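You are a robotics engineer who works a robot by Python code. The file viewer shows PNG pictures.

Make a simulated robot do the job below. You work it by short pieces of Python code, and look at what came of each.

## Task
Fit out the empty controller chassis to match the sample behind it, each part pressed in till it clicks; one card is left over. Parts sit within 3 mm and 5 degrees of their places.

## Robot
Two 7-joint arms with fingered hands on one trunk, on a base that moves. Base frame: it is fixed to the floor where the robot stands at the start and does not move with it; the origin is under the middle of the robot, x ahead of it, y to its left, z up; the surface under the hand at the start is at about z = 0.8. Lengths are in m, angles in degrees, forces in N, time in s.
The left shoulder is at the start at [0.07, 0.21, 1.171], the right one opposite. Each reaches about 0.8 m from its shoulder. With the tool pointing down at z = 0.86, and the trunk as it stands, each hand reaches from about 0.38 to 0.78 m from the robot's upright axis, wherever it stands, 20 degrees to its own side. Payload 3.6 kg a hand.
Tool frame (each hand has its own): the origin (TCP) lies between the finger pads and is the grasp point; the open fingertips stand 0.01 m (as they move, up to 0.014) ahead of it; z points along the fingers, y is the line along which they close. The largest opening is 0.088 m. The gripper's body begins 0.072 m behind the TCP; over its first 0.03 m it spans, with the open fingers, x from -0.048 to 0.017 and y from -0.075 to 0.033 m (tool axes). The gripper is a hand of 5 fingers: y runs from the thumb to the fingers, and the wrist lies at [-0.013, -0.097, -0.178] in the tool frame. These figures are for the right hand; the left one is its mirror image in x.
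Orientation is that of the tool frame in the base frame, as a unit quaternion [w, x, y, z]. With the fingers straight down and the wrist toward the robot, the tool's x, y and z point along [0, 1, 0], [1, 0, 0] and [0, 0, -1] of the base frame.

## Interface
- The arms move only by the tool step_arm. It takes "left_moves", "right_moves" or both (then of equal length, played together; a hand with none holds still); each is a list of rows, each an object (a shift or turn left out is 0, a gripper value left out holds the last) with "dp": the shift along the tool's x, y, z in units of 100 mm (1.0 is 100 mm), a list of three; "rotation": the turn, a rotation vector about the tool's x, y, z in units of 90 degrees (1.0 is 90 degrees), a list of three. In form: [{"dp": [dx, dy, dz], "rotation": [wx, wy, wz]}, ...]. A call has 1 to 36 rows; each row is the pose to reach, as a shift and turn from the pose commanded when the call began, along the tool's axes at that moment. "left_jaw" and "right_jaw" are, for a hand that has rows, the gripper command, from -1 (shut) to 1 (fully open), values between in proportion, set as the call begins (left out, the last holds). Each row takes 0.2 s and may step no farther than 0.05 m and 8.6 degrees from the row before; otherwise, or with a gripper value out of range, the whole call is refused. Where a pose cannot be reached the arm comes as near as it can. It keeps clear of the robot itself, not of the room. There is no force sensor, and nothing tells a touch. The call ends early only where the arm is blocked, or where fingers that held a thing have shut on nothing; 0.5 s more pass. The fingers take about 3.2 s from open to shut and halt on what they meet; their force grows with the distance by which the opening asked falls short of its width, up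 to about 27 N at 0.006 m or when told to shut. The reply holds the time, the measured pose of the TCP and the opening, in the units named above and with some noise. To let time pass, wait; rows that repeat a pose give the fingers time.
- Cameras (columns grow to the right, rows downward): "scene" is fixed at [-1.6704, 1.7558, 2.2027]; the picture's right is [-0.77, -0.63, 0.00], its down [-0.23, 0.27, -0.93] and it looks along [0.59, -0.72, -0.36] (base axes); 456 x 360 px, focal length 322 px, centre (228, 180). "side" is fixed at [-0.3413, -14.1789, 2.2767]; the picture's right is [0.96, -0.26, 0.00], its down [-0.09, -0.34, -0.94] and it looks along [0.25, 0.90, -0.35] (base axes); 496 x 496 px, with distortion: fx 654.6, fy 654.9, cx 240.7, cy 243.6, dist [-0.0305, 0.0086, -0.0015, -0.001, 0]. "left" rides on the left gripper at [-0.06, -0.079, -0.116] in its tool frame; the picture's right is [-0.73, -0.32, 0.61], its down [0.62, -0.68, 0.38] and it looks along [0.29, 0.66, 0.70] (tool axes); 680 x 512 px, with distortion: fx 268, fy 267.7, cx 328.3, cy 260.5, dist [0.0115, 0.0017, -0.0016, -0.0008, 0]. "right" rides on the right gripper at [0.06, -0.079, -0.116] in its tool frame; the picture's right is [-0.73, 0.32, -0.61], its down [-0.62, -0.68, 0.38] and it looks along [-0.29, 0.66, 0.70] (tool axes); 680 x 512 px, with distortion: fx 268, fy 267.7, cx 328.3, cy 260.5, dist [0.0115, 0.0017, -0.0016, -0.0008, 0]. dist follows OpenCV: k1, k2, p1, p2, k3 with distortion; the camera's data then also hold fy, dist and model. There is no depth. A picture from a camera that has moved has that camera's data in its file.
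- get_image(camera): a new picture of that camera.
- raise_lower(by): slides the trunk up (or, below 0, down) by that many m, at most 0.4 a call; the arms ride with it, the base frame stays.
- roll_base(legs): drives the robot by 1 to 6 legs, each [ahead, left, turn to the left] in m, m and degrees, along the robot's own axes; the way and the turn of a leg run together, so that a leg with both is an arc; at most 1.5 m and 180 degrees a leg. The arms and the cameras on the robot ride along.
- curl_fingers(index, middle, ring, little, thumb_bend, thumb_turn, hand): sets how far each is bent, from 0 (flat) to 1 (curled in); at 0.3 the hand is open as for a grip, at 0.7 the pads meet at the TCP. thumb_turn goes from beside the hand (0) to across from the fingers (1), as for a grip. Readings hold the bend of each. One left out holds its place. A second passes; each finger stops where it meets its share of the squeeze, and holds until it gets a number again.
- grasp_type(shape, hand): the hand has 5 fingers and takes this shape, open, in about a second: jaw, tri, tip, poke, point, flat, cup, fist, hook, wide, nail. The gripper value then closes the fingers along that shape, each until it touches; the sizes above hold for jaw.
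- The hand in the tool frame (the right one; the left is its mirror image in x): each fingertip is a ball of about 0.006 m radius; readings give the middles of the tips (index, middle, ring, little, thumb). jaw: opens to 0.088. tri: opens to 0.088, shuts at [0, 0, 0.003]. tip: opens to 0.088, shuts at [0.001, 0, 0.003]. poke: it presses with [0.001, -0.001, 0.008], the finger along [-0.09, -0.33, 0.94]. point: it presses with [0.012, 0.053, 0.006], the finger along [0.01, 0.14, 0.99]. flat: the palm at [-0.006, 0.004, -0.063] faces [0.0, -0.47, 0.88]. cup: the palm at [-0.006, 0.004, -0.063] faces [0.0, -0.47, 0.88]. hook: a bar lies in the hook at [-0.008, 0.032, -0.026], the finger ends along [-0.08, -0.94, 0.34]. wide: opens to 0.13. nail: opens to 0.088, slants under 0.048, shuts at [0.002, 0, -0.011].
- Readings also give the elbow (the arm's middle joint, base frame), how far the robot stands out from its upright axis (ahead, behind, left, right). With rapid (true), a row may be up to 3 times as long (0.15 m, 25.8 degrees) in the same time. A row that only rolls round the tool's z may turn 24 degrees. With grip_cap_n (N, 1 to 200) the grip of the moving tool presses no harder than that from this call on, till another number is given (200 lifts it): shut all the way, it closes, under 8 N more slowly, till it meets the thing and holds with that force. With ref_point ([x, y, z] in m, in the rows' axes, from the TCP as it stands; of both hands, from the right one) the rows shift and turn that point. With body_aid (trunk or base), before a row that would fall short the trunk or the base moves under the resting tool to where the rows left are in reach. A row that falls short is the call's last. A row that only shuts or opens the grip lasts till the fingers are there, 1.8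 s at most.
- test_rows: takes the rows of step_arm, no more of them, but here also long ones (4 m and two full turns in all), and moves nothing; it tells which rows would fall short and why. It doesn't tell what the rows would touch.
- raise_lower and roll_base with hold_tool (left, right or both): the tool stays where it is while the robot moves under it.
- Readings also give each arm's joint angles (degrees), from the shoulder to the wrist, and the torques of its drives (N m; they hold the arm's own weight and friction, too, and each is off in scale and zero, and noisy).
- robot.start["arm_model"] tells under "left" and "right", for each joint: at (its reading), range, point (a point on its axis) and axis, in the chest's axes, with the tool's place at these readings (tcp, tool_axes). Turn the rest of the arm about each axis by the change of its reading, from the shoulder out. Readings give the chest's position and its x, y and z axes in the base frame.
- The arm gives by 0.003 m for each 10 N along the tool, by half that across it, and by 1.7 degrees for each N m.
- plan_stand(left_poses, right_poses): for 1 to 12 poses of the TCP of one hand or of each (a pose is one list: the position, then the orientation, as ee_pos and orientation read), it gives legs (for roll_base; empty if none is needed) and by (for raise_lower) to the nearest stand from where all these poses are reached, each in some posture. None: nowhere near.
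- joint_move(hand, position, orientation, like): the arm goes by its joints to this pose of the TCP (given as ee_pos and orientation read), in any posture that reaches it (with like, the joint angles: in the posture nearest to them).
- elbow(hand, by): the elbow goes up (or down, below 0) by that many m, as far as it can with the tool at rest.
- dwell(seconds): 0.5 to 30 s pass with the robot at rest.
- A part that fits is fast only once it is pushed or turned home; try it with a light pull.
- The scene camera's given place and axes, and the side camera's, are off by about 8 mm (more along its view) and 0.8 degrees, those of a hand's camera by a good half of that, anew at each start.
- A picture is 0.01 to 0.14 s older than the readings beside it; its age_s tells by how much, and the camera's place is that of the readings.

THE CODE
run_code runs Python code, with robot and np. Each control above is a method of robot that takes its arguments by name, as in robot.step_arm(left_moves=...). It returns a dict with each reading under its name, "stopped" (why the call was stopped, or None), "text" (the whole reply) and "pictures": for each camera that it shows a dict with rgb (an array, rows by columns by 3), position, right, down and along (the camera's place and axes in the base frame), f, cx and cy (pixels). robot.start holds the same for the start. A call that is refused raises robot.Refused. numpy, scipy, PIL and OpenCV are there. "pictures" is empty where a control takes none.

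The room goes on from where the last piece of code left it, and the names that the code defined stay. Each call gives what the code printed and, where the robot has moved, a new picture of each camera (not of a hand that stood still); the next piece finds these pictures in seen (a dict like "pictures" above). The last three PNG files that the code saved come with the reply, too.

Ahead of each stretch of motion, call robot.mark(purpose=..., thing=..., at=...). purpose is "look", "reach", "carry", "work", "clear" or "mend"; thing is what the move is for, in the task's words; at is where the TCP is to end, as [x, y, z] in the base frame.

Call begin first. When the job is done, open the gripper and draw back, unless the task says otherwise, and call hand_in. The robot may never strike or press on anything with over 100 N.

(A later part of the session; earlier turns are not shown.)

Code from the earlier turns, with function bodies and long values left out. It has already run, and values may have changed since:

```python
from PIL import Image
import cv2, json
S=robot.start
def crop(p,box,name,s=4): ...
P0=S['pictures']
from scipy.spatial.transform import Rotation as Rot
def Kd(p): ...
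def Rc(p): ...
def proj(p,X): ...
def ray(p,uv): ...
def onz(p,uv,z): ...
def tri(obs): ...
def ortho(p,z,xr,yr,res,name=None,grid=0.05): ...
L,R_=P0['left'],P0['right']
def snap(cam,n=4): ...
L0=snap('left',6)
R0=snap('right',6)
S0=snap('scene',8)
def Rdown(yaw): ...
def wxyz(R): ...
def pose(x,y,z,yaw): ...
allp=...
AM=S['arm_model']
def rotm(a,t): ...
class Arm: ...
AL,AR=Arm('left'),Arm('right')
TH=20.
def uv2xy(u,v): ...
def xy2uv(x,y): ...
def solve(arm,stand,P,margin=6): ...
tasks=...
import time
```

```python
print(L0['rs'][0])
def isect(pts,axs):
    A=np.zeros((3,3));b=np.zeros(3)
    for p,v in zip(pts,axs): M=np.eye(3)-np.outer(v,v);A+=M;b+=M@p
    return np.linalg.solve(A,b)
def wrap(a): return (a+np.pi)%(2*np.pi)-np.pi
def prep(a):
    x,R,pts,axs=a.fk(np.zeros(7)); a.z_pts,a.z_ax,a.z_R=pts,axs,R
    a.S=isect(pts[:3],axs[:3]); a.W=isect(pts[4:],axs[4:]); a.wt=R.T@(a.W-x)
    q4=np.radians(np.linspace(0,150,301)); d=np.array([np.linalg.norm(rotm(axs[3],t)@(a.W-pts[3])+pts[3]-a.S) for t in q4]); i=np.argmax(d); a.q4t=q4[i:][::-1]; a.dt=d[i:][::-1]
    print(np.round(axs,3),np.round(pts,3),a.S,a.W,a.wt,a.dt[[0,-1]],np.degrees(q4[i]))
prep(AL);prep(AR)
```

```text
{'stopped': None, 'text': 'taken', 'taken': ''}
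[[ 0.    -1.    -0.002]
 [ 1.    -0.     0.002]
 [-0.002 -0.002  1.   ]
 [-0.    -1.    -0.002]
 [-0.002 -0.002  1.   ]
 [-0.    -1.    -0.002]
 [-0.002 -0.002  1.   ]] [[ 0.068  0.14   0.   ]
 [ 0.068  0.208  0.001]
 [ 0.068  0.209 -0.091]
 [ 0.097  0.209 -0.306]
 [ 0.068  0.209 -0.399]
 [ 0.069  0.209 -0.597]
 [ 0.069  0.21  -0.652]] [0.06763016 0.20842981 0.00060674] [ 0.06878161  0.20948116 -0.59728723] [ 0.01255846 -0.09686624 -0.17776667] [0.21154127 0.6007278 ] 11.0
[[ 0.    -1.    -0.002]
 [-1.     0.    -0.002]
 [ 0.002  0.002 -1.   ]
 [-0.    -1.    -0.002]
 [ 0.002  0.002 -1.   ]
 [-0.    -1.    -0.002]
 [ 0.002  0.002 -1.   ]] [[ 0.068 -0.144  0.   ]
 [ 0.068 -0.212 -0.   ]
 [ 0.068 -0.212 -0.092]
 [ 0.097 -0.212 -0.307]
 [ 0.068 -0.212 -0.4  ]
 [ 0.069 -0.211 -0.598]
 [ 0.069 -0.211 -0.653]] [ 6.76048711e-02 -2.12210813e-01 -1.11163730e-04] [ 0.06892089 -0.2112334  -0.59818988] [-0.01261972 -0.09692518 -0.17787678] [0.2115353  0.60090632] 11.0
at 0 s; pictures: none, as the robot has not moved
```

```python
PSI=np.radians(np.arange(-180,180,4.))
def allik(a,p,Rm):
    sg=1 if a is AL else -1
    W=p+Rm@a.wt; dv=W-a.S; d=np.linalg.norm(dv)
    if d>0.598 or d<0.225: return None
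    q4=np.interp(d,a.dt,a.q4t); R4=rotm(np.array([0,-1.,0]),q4)
    w0=R4@(a.W-a.z_pts[3])+a.z_pts[3]-a.S; n=dv/d; w0/=np.linalg.norm(w0)
    ax=np.cross(w0,n); R0=rotm(ax/np.linalg.norm(ax),np.arccos(np.clip(w0@n,-1,1)))
    Rs=Rot.from_rotvec(PSI[:,None]*n).as_matrix()@R0
    e=Rot.from_matrix(Rs).as_euler('YXZ'); 
    Rw=np.transpose(Rs@R4,(0,2,1))@(Rm@a.z_R.T); w=Rot.from_matrix(Rw).as_euler('ZYZ')
    el=a.S+Rs@(a.z_pts[3]-a.S); out=[]
    for e_ in (e,np.c_[e[:,0]+np.pi,np.pi-e[:,1],e[:,2]+np.pi]):
        for w_ in (w,np.c_[w[:,0]+np.pi,-w[:,1],w[:,2]+np.pi]):
            out.append(wrap(np.c_[-e_[:,0],sg*e_[:,1],sg*e_[:,2],np.full(len(e),q4),sg*w_[:,0],-w_[:,1],sg*w_[:,2]]))
    Q=np.vstack(out); E=np.vstack([el]*4)
    m=np.degrees(np.minimum(Q-a.rg[:,0],a.rg[:,1]-Q).min(1))
    return Q,E,m,d
def marg(a,stand,P,full=False):
    bx,by,hd,dz=stand; Rb=Rot.from_euler('z',hd,degrees=True).as_matrix(); c=np.array([bx,by,1.171+dz])
    Rw=P[3].as_matrix() if isinstance(P[3],Rot) else Rdown(P[3]).as_matrix()
    r=allik(a,Rb.T@(np.array(P[:3])-c),Rb.T@Rw)
    if r is None: return (-99,None,None) if full else -99
    Q,E,m,d=r; m=np.where((Q[:,5]<0)&(E[:,2]+c[2]>0.98),m,-90); i=np.argmax(m)
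    if full: return round(m[i]),np.degrees(Q[i]).round(),(Rb@E[i]+c).round(2)
    return int(round(m[i]))
print(marg(AL,(0,0,0,0),(0.3562, 0.4059, 1.0872,0),True),marg(AR,(0,0,0,0),(0.5672, 0.0282, 1.2195,0),True))
Lk=['black','teal','blue','blueH','orange','s1','s6','yel','green','greenH','red','redH']
res=[]
for u in np.arange(0.05,0.31,0.05):
  for v in np.arange(0.1,0.51,0.05):
    for hd in (-30,-20,-10,0,10,20,30):
      for dz in (0.05,0.1,0.15,0.2):
        st=(*uv2xy(u,v),hd,dz)
        m=[marg(AL,st,tasks[k]) for k in Lk]
        res.append((min(m),min(m[:-2]),round(u,2),round(v,2),hd,dz,m))
res.sort(key=lambda r:-r[0]); [print(r) for r in res[:10]]
res.sort(key=lambda r:-r[1]); [print(r) for r in res[:10]]
```

```text
(13, array([ 157.,   -7.,  121.,  131.,  -98.,  -51., -113.]), array([0.2 , 0.2 , 1.45])) (19, array([ 143.,    2., -127.,   73.,  119.,  -62.,   59.]), array([ 0.27, -0.2 ,  1.4 ]))
(4, 4, np.float64(0.25), np.float64(0.25), -10, 0.2, [24, 53, 21, 4, 32, 9, 7, 21, 19, 4, 16, 15])
(3, 3, np.float64(0.3), np.float64(0.25), -10, 0.2, [35, 47, 17, 3, 29, 4, 4, 19, 20, 3, 13, 12])
(2, 2, np.float64(0.25), np.float64(0.3), -20, 0.2, [34, 48, 14, 2, 29, 8, 7, 18, 15, 6, 18, 15])
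(1, 1, np.float64(0.25), np.float64(0.25), -20, 0.2, [33, 50, 14, 7, 28, 7, 4, 15, 18, 1, 18, 12])
(1, 1, np.float64(0.3), np.float64(0.2), 0, 0.2, [36, 54, 26, 6, 32, 7, 4, 21, 21, 1, 12, 10])
(1, 1, np.float64(0.3), np.float64(0.25), 0, 0.2, [30, 46, 24, 1, 32, 9, 7, 31, 20, 6, 3, 6])
(-1, -1, np.float64(0.3), np.float64(0.2), -10, 0.2, [38, 55, 16, 9, 29, 3, 5, 16, 17, -1, 13, 11])
(-1, -1, np.float64(0.3), np.float64(0.3), -10, 0.2, [29, 40, 16, -1, 29, 7, 7, 22, 15, 7, 1, 8])
(-2, -2, np.float64(0.3), np.float64(0.2), -20, 0.2, [36, 37, 12, -2, 26, 2, 5, 13, 12, -2, 11, 8])
(-3, -3, np.float64(0.25), np.float64(0.25), -30, 0.2, [36, 37, 10, -3, 26, 5, 4, 11, 16, -2, 16, 11])
(4, 4, np.float64(0.25), np.float64(0.25), -10, 0.2, [24, 53, 21, 4, 32, 9, 7, 21, 19, 4, 16, 15])
(-99, 4, np.float64(0.25), np.float64(0.5), -10, 0.2, [22, 30, 23, 5, 36, 9, 4, 27, 4, 5, -99, -99])
(3, 3, np.float64(0.3), np.float64(0.25), -10, 0.2, [35, 47, 17, 3, 29, 4, 4, 19, 20, 3, 13, 12])
(2, 2, np.float64(0.25), np.float64(0.3), -20, 0.2, [34, 48, 14, 2, 29, 8, 7, 18, 15, 6, 18, 15])
(1, 1, np.float64(0.25), np.float64(0.25), -20, 0.2, [33, 50, 14, 7, 28, 7, 4, 15, 18, 1, 18, 12])
(1, 1, np.float64(0.3), np.float64(0.2), 0, 0.2, [36, 54, 26, 6, 32, 7, 4, 21, 21, 1, 12, 10])
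(1, 1, np.float64(0.3), np.float64(0.25), 0, 0.2, [30, 46, 24, 1, 32, 9, 7, 31, 20, 6, 3, 6])
(-99, 1, np.float64(0.2), np.float64(0.35), -30, 0.2, [23, 50, 13, 2, 30, 7, 8, 15, 11, 1, -99, 17])
(-99, 1, np.float64(0.3), np.float64(0.25), 10, 0.2, [25, 46, 24, 1, 38, 9, 10, 39, 20, 10, -99, 0])
(-99, 0, np.float64(0.25), np.float64(0.3), -10, 0.2, [33, 46, 20, 0, 32, 8, 9, 28, 15, 5, -99, 11])
at 0 s; pictures: none, as the robot has not moved
```

```python
tasks.update(blueH=(.355,.67,.93,20),greenH=(.43,.46,.93,35),redH=(.675,.2,.94,17),s1=(.53,.55,.95,20),s6=(.6,.35,.95,20),s4=(.575,.42,.95,20),p1=(.53,.55,.91,20),p1a=(.53,.55,.91,110),plug4=(.475,.26,.81,60))
Lk=['black','teal','blueH','orange','s1','s6','yel']; Rk=['red','redH','s4']
Xl=['greenH','plug','plug2','plug3','p1','p1a','s2b']; Xr=['green','greenH','plug','plug2','plug3','p1','p1a']
res=[]
for u in np.arange(0.15,0.33,0.025):
  for v in np.arange(0.15,0.46,0.05):
    for hd in (-10,0,10,15,20,30):
      for dz in (0.15,0.19,0.225):
        st=(*uv2xy(u,v),hd,dz)
        m=[marg(AL,st,tasks[k]) for k in Lk]+[marg(AR,st,tasks[k]) for k in Rk]
        if min(m)>3: res.append((min(m),float(round(u,3)),float(round(v,2)),hd,dz,m,[marg(AL,st,tasks[k]) for k in Xl],[marg(AR,st,tasks[k]) for k in Xr]))
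res.sort(key=lambda r:-r[0]); [print(r) for r in res[:40]]
```

```text
(11, 0.25, 0.35, -10, 0.225, [24, 43, 12, 35, 13, 11, 28, 42, 51, 30], [7, -99, 18, 29, 17, 3, 47], [31, 22, 50, 36, 0, 13, 2])
(10, 0.25, 0.4, -10, 0.225, [26, 39, 12, 34, 10, 13, 29, 34, 53, 34], [5, -99, 7, 16, 15, 0, 51], [33, 26, 44, 39, 4, 21, 10])
(10, 0.275, 0.35, -10, 0.225, [30, 39, 11, 33, 13, 10, 26, 48, 50, 28], [7, -99, 16, 29, 18, 7, 42], [31, 20, 50, 37, 0, 17, 11])
(10, 0.275, 0.35, 0, 0.225, [22, 40, 11, 37, 12, 10, 33, 58, 49, 24], [8, -99, 9, 17, 17, 1, 49], [32, 21, 55, 38, 1, 18, 26])
(10, 0.275, 0.4, -10, 0.225, [26, 35, 11, 30, 10, 11, 27, 46, 53, 32], [5, -99, 6, 17, 15, 5, 47], [32, 23, 46, 40, 3, 22, 18])
(10, 0.3, 0.2, -10, 0.225, [34, 57, 12, 31, 12, 10, 18, 41, 34, 12], [12, 3, 27, 54, 20, 5, 34], [19, 16, 48, 29, 0, -8, -99])
(10, 0.3, 0.4, -10, 0.225, [22, 31, 11, 27, 10, 10, 25, 53, 53, 29], [5, -99, 4, 17, 16, 7, 43], [33, 20, 48, 41, 3, 21, 23])
(10, 0.325, 0.15, 0, 0.225, [22, 61, 12, 38, 13, 12, 24, 31, 23, 10], [11, 1, 31, 52, 21, 4, 35], [16, 14, 51, 26, 2, -8, -4])
(10, 0.325, 0.2, -10, 0.225, [40, 54, 10, 29, 10, 10, 17, 39, 31, 12], [11, 2, 27, 52, 18, 4, 30], [21, 18, 51, 30, 1, -4, -5])
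(10, 0.325, 0.2, 0, 0.225, [36, 53, 15, 33, 13, 10, 21, 36, 29, 13], [14, -1, 27, 46, 21, 4, 34], [23, 19, 50, 30, 3, 3, 8])
(9, 0.275, 0.45, -10, 0.225, [23, 31, 13, 37, 9, 9, 26, 28, 55, 36], [1, -99, -99, -99, 12, 0, 52], [37, 29, 40, 43, 6, 27, 23])
(9, 0.3, 0.3, 0, 0.225, [27, 42, 11, 35, 16, 9, 33, 51, 42, 18], [12, -99, 18, 29, 20, 5, 41], [30, 22, 56, 36, 5, 14, 22])
(9, 0.3, 0.35, -10, 0.225, [26, 36, 10, 30, 13, 9, 25, 53, 49, 25], [7, -99, 15, 29, 18, 7, 38], [32, 21, 52, 39, 1, 17, 16])
(9, 0.3, 0.35, 0, 0.225, [21, 37, 11, 34, 13, 9, 31, 57, 49, 21], [8, -99, 9, 18, 18, 6, 45], [33, 23, 57, 39, 4, 17, 29])
(9, 0.325, 0.15, -10, 0.225, [33, 43, 9, 27, 11, 13, 20, 34, 27, 9], [9, 3, 32, 47, 19, 4, 32], [13, 13, 46, 26, -3, -17, -99])
(8, 0.275, 0.25, -10, 0.225, [30, 52, 13, 32, 15, 8, 21, 44, 40, 19], [16, -5, 24, 47, 23, 6, 38], [24, 18, 50, 31, -4, -1, -99])
(8, 0.275, 0.25, 0, 0.19, [34, 48, 8, 33, 11, 8, 31, 42, 35, 18], [13, -6, 22, 41, 17, 4, 37], [22, 14, 48, 28, 5, 8, 12])
(8, 0.3, 0.15, 0, 0.19, [25, 61, 18, 40, 9, 8, 24, 29, 24, 8], [4, 1, 30, 45, 16, 3, 33], [15, 10, 46, 23, 1, -9, -5])
(8, 0.3, 0.25, 0, 0.225, [33, 49, 14, 35, 17, 8, 31, 44, 37, 16], [16, -6, 23, 38, 23, 5, 39], [27, 20, 54, 33, 4, 10, 13])
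(8, 0.325, 0.15, 10, 0.19, [27, 57, 15, 38, 9, 8, 27, 25, 17, 8], [5, -3, 31, 47, 17, 3, 33], [17, 11, 38, 23, 4, 1, 12])
(8, 0.325, 0.15, 20, 0.15, [23, 51, 8, 47, 8, 8, 36, 19, 11, 10], [0, -6, 28, 41, 13, 2, 33], [14, 8, 25, 21, 7, 1, 25])
(8, 0.325, 0.25, 0, 0.225, [28, 46, 14, 33, 14, 8, 29, 43, 35, 14], [17, -7, 22, 38, 22, 5, 35], [28, 22, 50, 34, 4, 11, 17])
(8, 0.325, 0.3, 0, 0.225, [23, 39, 11, 33, 16, 8, 31, 49, 41, 15], [13, -99, 17, 28, 21, 5, 37], [31, 23, 52, 38, 5, 15, 25])
(8, 0.325, 0.4, -10, 0.225, [19, 30, 11, 25, 11, 8, 23, 58, 53, 27], [5, -99, 2, 17, 15, 7, 39], [34, 22, 50, 43, 4, 19, 27])
(7, 0.25, 0.25, -10, 0.19, [30, 53, 10, 31, 11, 7, 19, 43, 39, 18], [10, -3, 22, 51, 18, 5, 36], [21, 13, 50, 27, -5, -3, -99])
(7, 0.275, 0.3, -10, 0.225, [35, 45, 13, 33, 15, 7, 28, 47, 45, 24], [11, -99, 20, 39, 21, 6, 39], [29, 20, 52, 34, -2, 8, 2])
(7, 0.275, 0.4, 0, 0.225, [21, 36, 12, 48, 11, 7, 32, 60, 54, 28], [4, -99, -99, -99, 14, -3, 51], [34, 21, 50, 41, 3, 22, 32])
(7, 0.3, 0.25, -10, 0.225, [37, 49, 10, 31, 13, 7, 20, 47, 38, 18], [16, -3, 23, 47, 21, 5, 34], [25, 19, 53, 32, 1, 3, -1])
(7, 0.3, 0.25, 0, 0.19, [29, 46, 7, 31, 11, 7, 29, 40, 34, 16], [12, -6, 21, 41, 18, 4, 32], [24, 16, 45, 30, 4, 8, 16])
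(7, 0.3, 0.25, 10, 0.19, [25, 46, 7, 37, 11, 10, 36, 39, 30, 11], [15, -11, 21, 32, 17, 4, 39], [24, 17, 40, 30, 5, 8, 28])
(7, 0.3, 0.45, -10, 0.225, [19, 28, 12, 34, 8, 7, 25, 42, 56, 34], [0, -99, -99, -99, 12, 4, 49], [36, 27, 41, 44, 6, 25, 28])
(7, 0.325, 0.2, 15, 0.19, [26, 50, 10, 40, 12, 7, 40, 28, 21, 9], [11, -9, 25, 37, 19, 4, 36], [21, 15, 35, 28, 5, 6, 27])
(7, 0.325, 0.25, -10, 0.225, [33, 47, 8, 30, 11, 7, 19, 45, 37, 16], [15, -1, 23, 46, 19, 5, 30], [27, 21, 53, 34, 2, 6, 5])
(7, 0.325, 0.25, 10, 0.225, [25, 46, 13, 38, 17, 7, 39, 40, 32, 15], [18, -99, 21, 29, 23, 5, 41], [28, 22, 46, 33, 6, 12, 28])
(7, 0.325, 0.35, -10, 0.225, [22, 33, 11, 27, 14, 7, 23, 56, 49, 22], [8, -99, 13, 28, 19, 7, 35], [33, 23, 53, 40, 2, 17, 21])
(6, 0.225, 0.4, -10, 0.19, [24, 38, 6, 33, 7, 14, 26, 36, 51, 33], [2, -99, 14, 22, 11, -3, 49], [31, 26, 44, 33, 4, 19, 7])
(6, 0.25, 0.3, -10, 0.19, [33, 46, 6, 31, 9, 9, 26, 46, 43, 24], [8, -3, 19, 43, 16, 5, 37], [24, 16, 50, 29, -6, 7, 0])
(6, 0.25, 0.45, -10, 0.19, [23, 32, 6, 34, 7, 11, 24, 32, 53, 36], [0, -99, -4, 5, 9, -2, 50], [35, 28, 39, 36, 5, 26, 21])
(6, 0.3, 0.15, -10, 0.19, [36, 49, 9, 31, 6, 8, 20, 33, 27, 6], [3, 3, 29, 40, 14, 2, 29], [11, 10, 45, 23, -4, -18, -99])
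(6, 0.3, 0.15, 10, 0.15, [28, 55, 9, 36, 6, 6, 28, 22, 18, 10], [-1, -3, 27, 42, 13, 2, 31], [13, 6, 32, 21, 6, -1, 11])
at 0 s; pictures: none, as the robot has not moved
```

```python
VIEWS={'L0':L0,'R0':R0}
last=S
L0['ee']=(np.array(S['left_ee_pos']),S['left_orientation']); R0['ee']=(np.array(S['right_ee_pos']),S['right_orientation'])
robot.mark(purpose='reach',thing='black card',at=[0.495,0.83,1.087])
r=robot.roll_base(legs=[[0.137,0.42,0]]); print(r['text'])
if r['stopped'] is None:
    r=robot.raise_lower(by=0.22,hold_tool='both'); print(r['text'])
last=r
```

```text
time_s: 3.3
left_ee_pos: [0.5015, 0.8209, 1.0862]
left_orientation: [0.0, 0.71, 0.704, -0.002]
left_width: 0.0876
left_shape: jaw
left_bend: [0.3, 0.3, 0.3, 0.3, 0.3, 0.97]
left_fingertips: [[-0.0044, 0.0487, 0.0025], [0.0089, 0.0496, 0.0035], [0.0234, 0.0499, 0.0001], [0.036, 0.0488, -0.0165], [-0.0003, -0.0503, 0.0007]]
left_joint angles: [-62.4, 71.8, 89.4, 132.4, 85.8, -81.0, 24.6]
left_joint torques: [2.65, 5.23, 5.2, -0.53, -0.19, 0.41, 0.06]
left_elbow: [0.155, 0.9255, 1.1371]
right_ee_pos: [0.7099, 0.4403, 1.2193]
right_orientation: [0.0, 0.71, 0.704, -0.003]
right_width: 0.0873
right_shape: jaw
right_bend: [0.3, 0.3, 0.3, 0.3, 0.3, 0.97]
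right_fingertips: [[0.0054, 0.0499, 0.0023], [-0.0086, 0.0498, 0.0033], [-0.0235, 0.0502, -0.0008], [-0.0357, 0.0478, -0.0159], [-0.0002, -0.0504, 0.0006]]
right_joint angles: [125.5, 9.8, -98.8, 74.6, 91.0, -80.9, 64.8]
right_joint torques: [15.15, 1.45, 5.34, -2.6, -0.5, 0.34, -0.1]
right_elbow: [0.464, 0.1795, 1.3465]
trunk travel left (down, up): [-0.707, 0.233]
robot x, y, heading: [0.1412, 0.4207, -0.4]
stands out: [0.632, 0.267, 0.575, 0.299]
chest position: [0.1443, 0.4196, 1.1714]
chest axes: [[1.0, -0.0096, -0.0023], [0.0096, 1.0, -0.0025], [0.0023, 0.0024, 1.0]]
time_s: 7.0
left_ee_pos: [0.5007, 0.821, 1.0854]
left_orientation: [0.001, 0.71, 0.704, -0.002]
left_width: 0.0876
left_shape: jaw
left_bend: [0.3, 0.3, 0.3, 0.3, 0.3, 0.97]
left_fingertips: [[-0.0044, 0.0487, 0.0025], [0.0089, 0.0496, 0.0035], [0.0234, 0.0499, 0.0001], [0.036, 0.0488, -0.0165], [-0.0003, -0.0503, 0.0007]]
left_joint angles: [-66.4, 66.5, 45.6, 129.9, 49.8, -45.8, 31.1]
left_joint torques: [1.97, 4.74, 4.85, 1.46, -0.22, 0.52, 0.03]
left_elbow: [0.132, 0.9166, 1.3281]
right_ee_pos: [0.7095, 0.4379, 1.2192]
right_orientation: [0.0, 0.711, 0.703, -0.001]
right_width: 0.0873
right_shape: jaw
right_bend: [0.3, 0.3, 0.3, 0.3, 0.3, 0.97]
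right_fingertips: [[0.0054, 0.0499, 0.0023], [-0.0086, 0.0498, 0.0033], [-0.0235, 0.0502, -0.0008], [-0.0357, 0.0478, -0.0159], [-0.0002, -0.0504, 0.0006]]
right_joint angles: [109.3, 11.7, -112.8, 92.0, 69.9, -65.5, 88.3]
right_joint torques: [15.12, -0.18, 5.95, -1.58, -0.49, 0.19, -0.1]
right_elbow: [0.5002, 0.1654, 1.4771]
trunk travel left (down, up): [-0.927, 0.013]
robot x, y, heading: [0.1412, 0.4207, -0.5]
stands out: [0.632, 0.267, 0.573, 0.311]
chest position: [0.1445, 0.4193, 1.3899]
chest axes: [[1.0, -0.0096, -0.0021], [0.0096, 1.0, -0.0015], [0.0021, 0.0015, 1.0]]
at 7 s; pictures: scene, right, left, side
```

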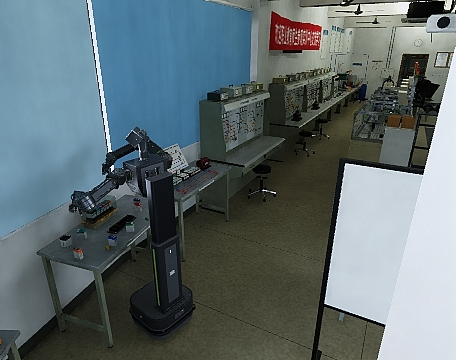

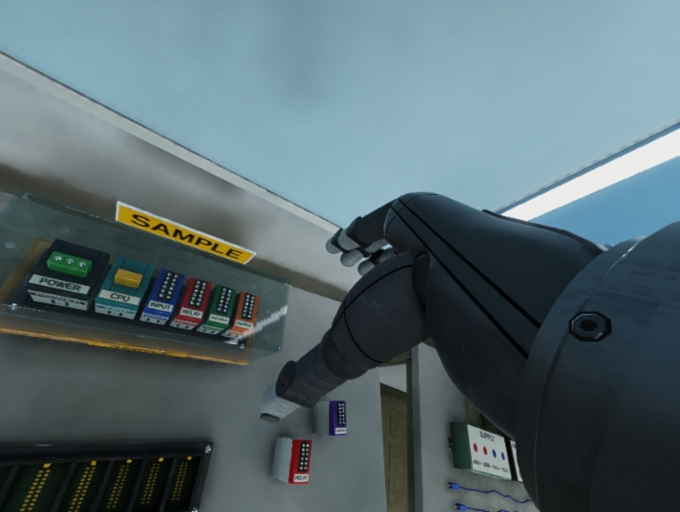

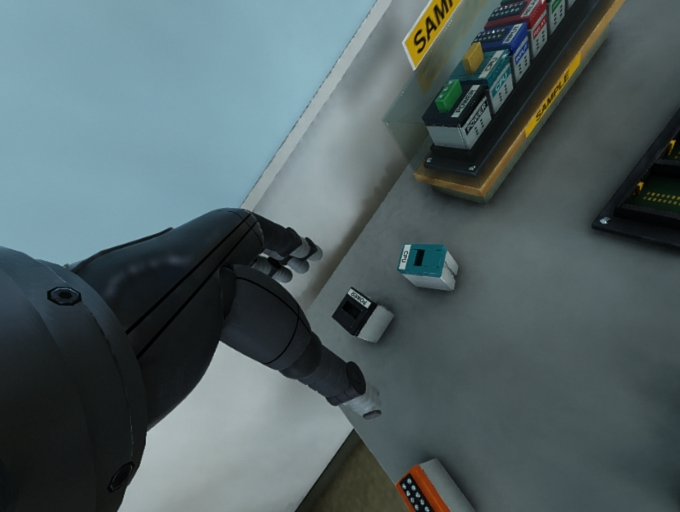

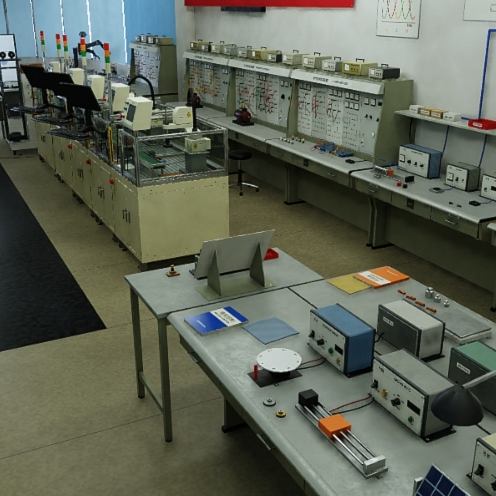

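```python
def view(name,h,n=5):
    p=snap(h,n); p['ee']=(np.array(last[h+'_ee_pos']),last[h+'_orientation']); p['hand']=h; p['tips']=np.array(last[h+'_fingertips']); p['q']=last[h+'_joint angles']; VIEWS[name]=p; return p
L0['hand']='left';R0['hand']='right'
L1=view('L1','left');R1=view('R1','right')
crop(L1,(310,220,480,360),'a.png',8)
crop(L1,(400,0,600,210),'b.png',6)
crop(R1,(10,220,280,360),'c.png',5)
for p in (L0,L1,R0,R1):
    q=p['ee'][1]; Rt=Rot.from_quat([*q[1:],q[0]]); print(Rt.inv().apply(p['position']-p['ee'][0]), Rt.inv().apply(Rc(p)).round(4).tolist())
```

```text
[-0.058272   -0.07817939 -0.11420738] [[-0.7263, -0.3213, 0.6076], [0.6229, -0.6816, 0.3841], [0.2907, 0.6574, 0.6952]]
[-0.05995196 -0.07785935 -0.11523768] [[-0.7237, -0.3249, 0.6087], [0.6262, -0.68, 0.3815], [0.2899, 0.6573, 0.6957]]
[ 0.05983397 -0.07916603 -0.11737289] [[-0.7263, 0.3228, -0.6068], [-0.6237, -0.6809, 0.384], [-0.2892, 0.6574, 0.6959]]
[ 0.06165479 -0.07826805 -0.11627785] [[-0.725, 0.3231, -0.6082], [-0.6239, -0.682, 0.3815], [-0.2915, 0.6561, 0.6961]]
at 7 s; pictures: a.png, b.png, c.png
```

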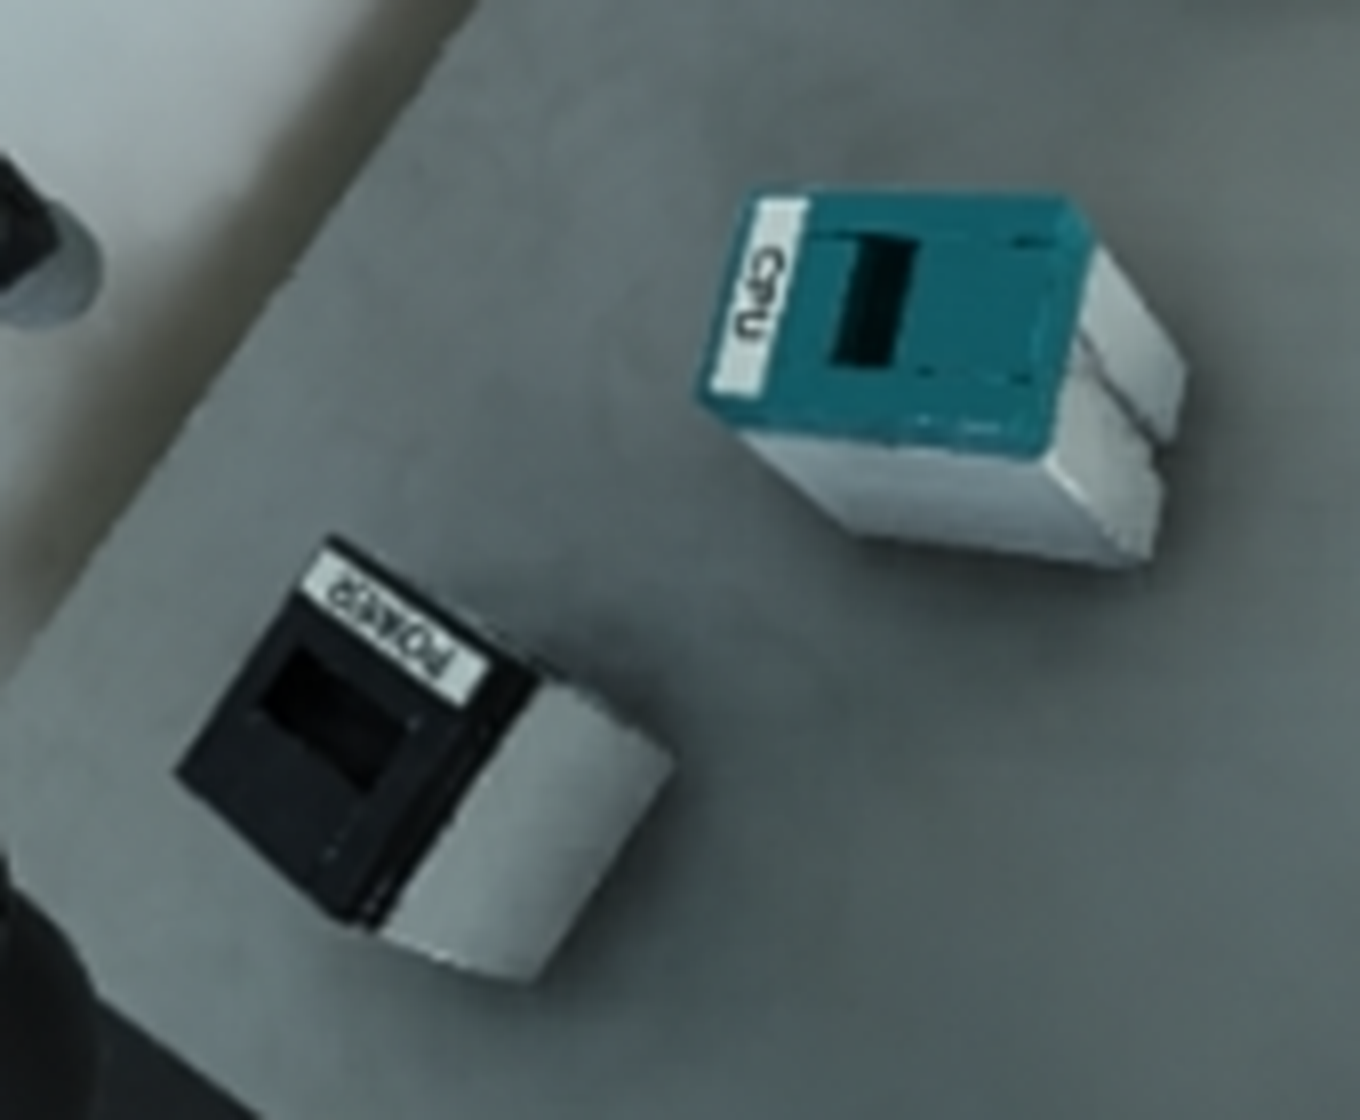

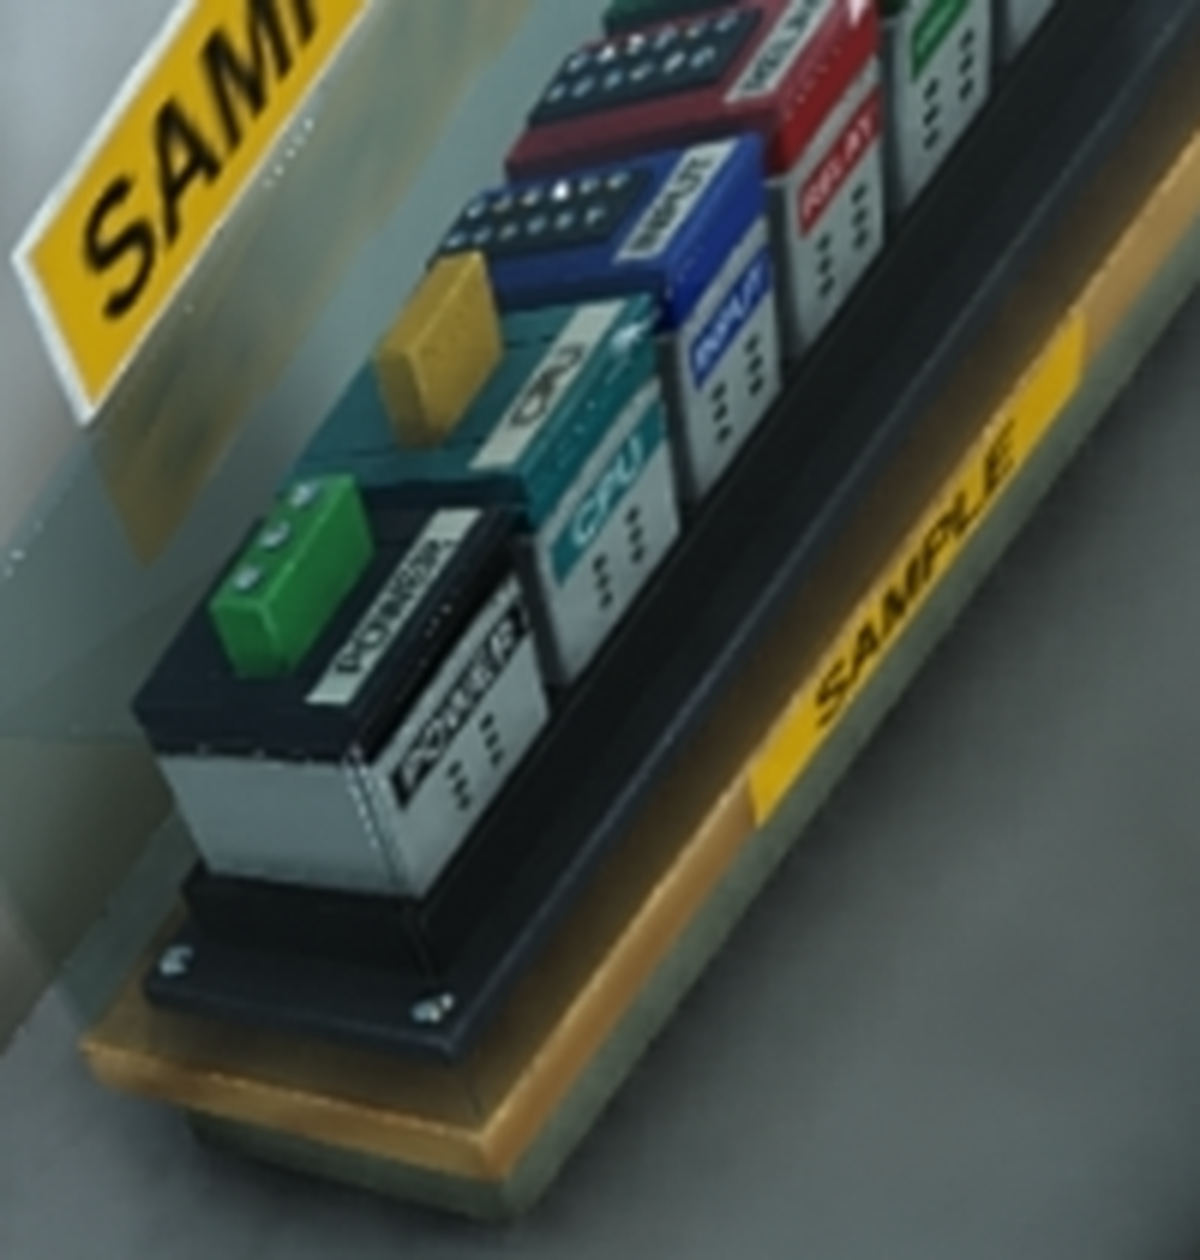

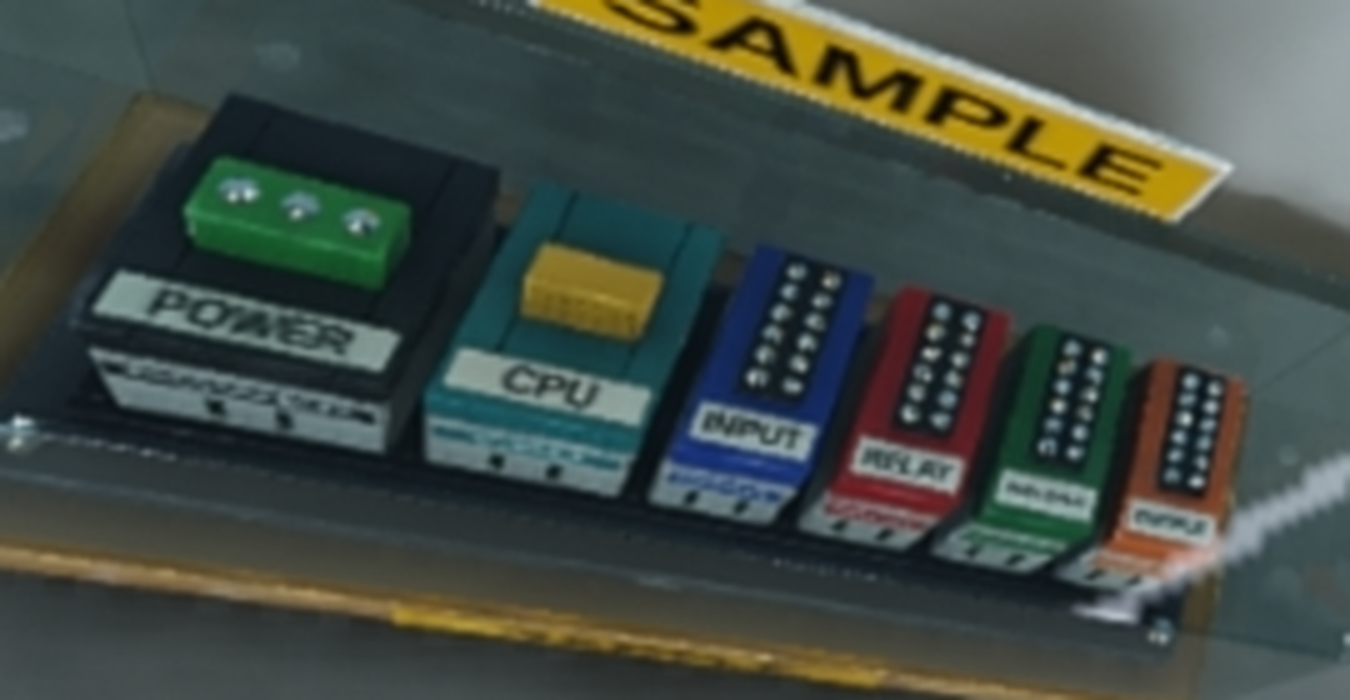

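```python
def crop(p,box,name,s=4,g=1.0,lines=None,pts=None):
    a=p['rgb'].astype(np.float32)/255
    if g!=1: a=a**g
    x0,y0,x1,y1=box; W,H=int((x1-x0)*s),int((y1-y0)*s)
    M=np.array([[1/s,0,x0-0.5+0.5/s],[0,1/s,y0-0.5+0.5/s]])
    im=cv2.warpAffine(a,M,(W,H),flags=cv2.INTER_CUBIC|cv2.WARP_INVERSE_MAP); im=np.ascontiguousarray(np.clip(im*255,0,255).astype(np.uint8))
    T=lambda X:((proj(p,X)+0.5-np.array([x0,y0]))*s-0.5)
    for l in (lines or []):
        uv=T(np.linspace(l[0],l[1],8))
        if np.abs(uv).max()<2e4: cv2.polylines(im,[(uv*16).astype(np.int32)],False,l[2] if len(l)>2 else (255,0,255),1,cv2.LINE_AA,4)
    for X in (pts if pts is not None else []):
        u=T(X)[0]
        if np.abs(u).max()<2e4: cv2.drawMarker(im,(int(round(u[0])),int(round(u[1]))),(255,0,0),cv2.MARKER_CROSS,12,1)
    if name: Image.fromarray(im).save(name)
    return im
print(seen['left']['position'],L1['position'],seen['right']['position'],R1['position'])
crop(L0,(300,190,450,355),'a.png',8,0.5)
crop(R1,(0,430,225,512),'b.png',7,0.5)
crop(L1,(580,100,680,260),'c.png',8,0.5)
```

```text
[0.4225 0.7622 1.201 ] [0.4225 0.7622 1.201 ] [0.6321 0.5006 1.3355] [0.6321 0.5006 1.3355]
at 7 s; pictures: a.png, b.png, c.png
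```

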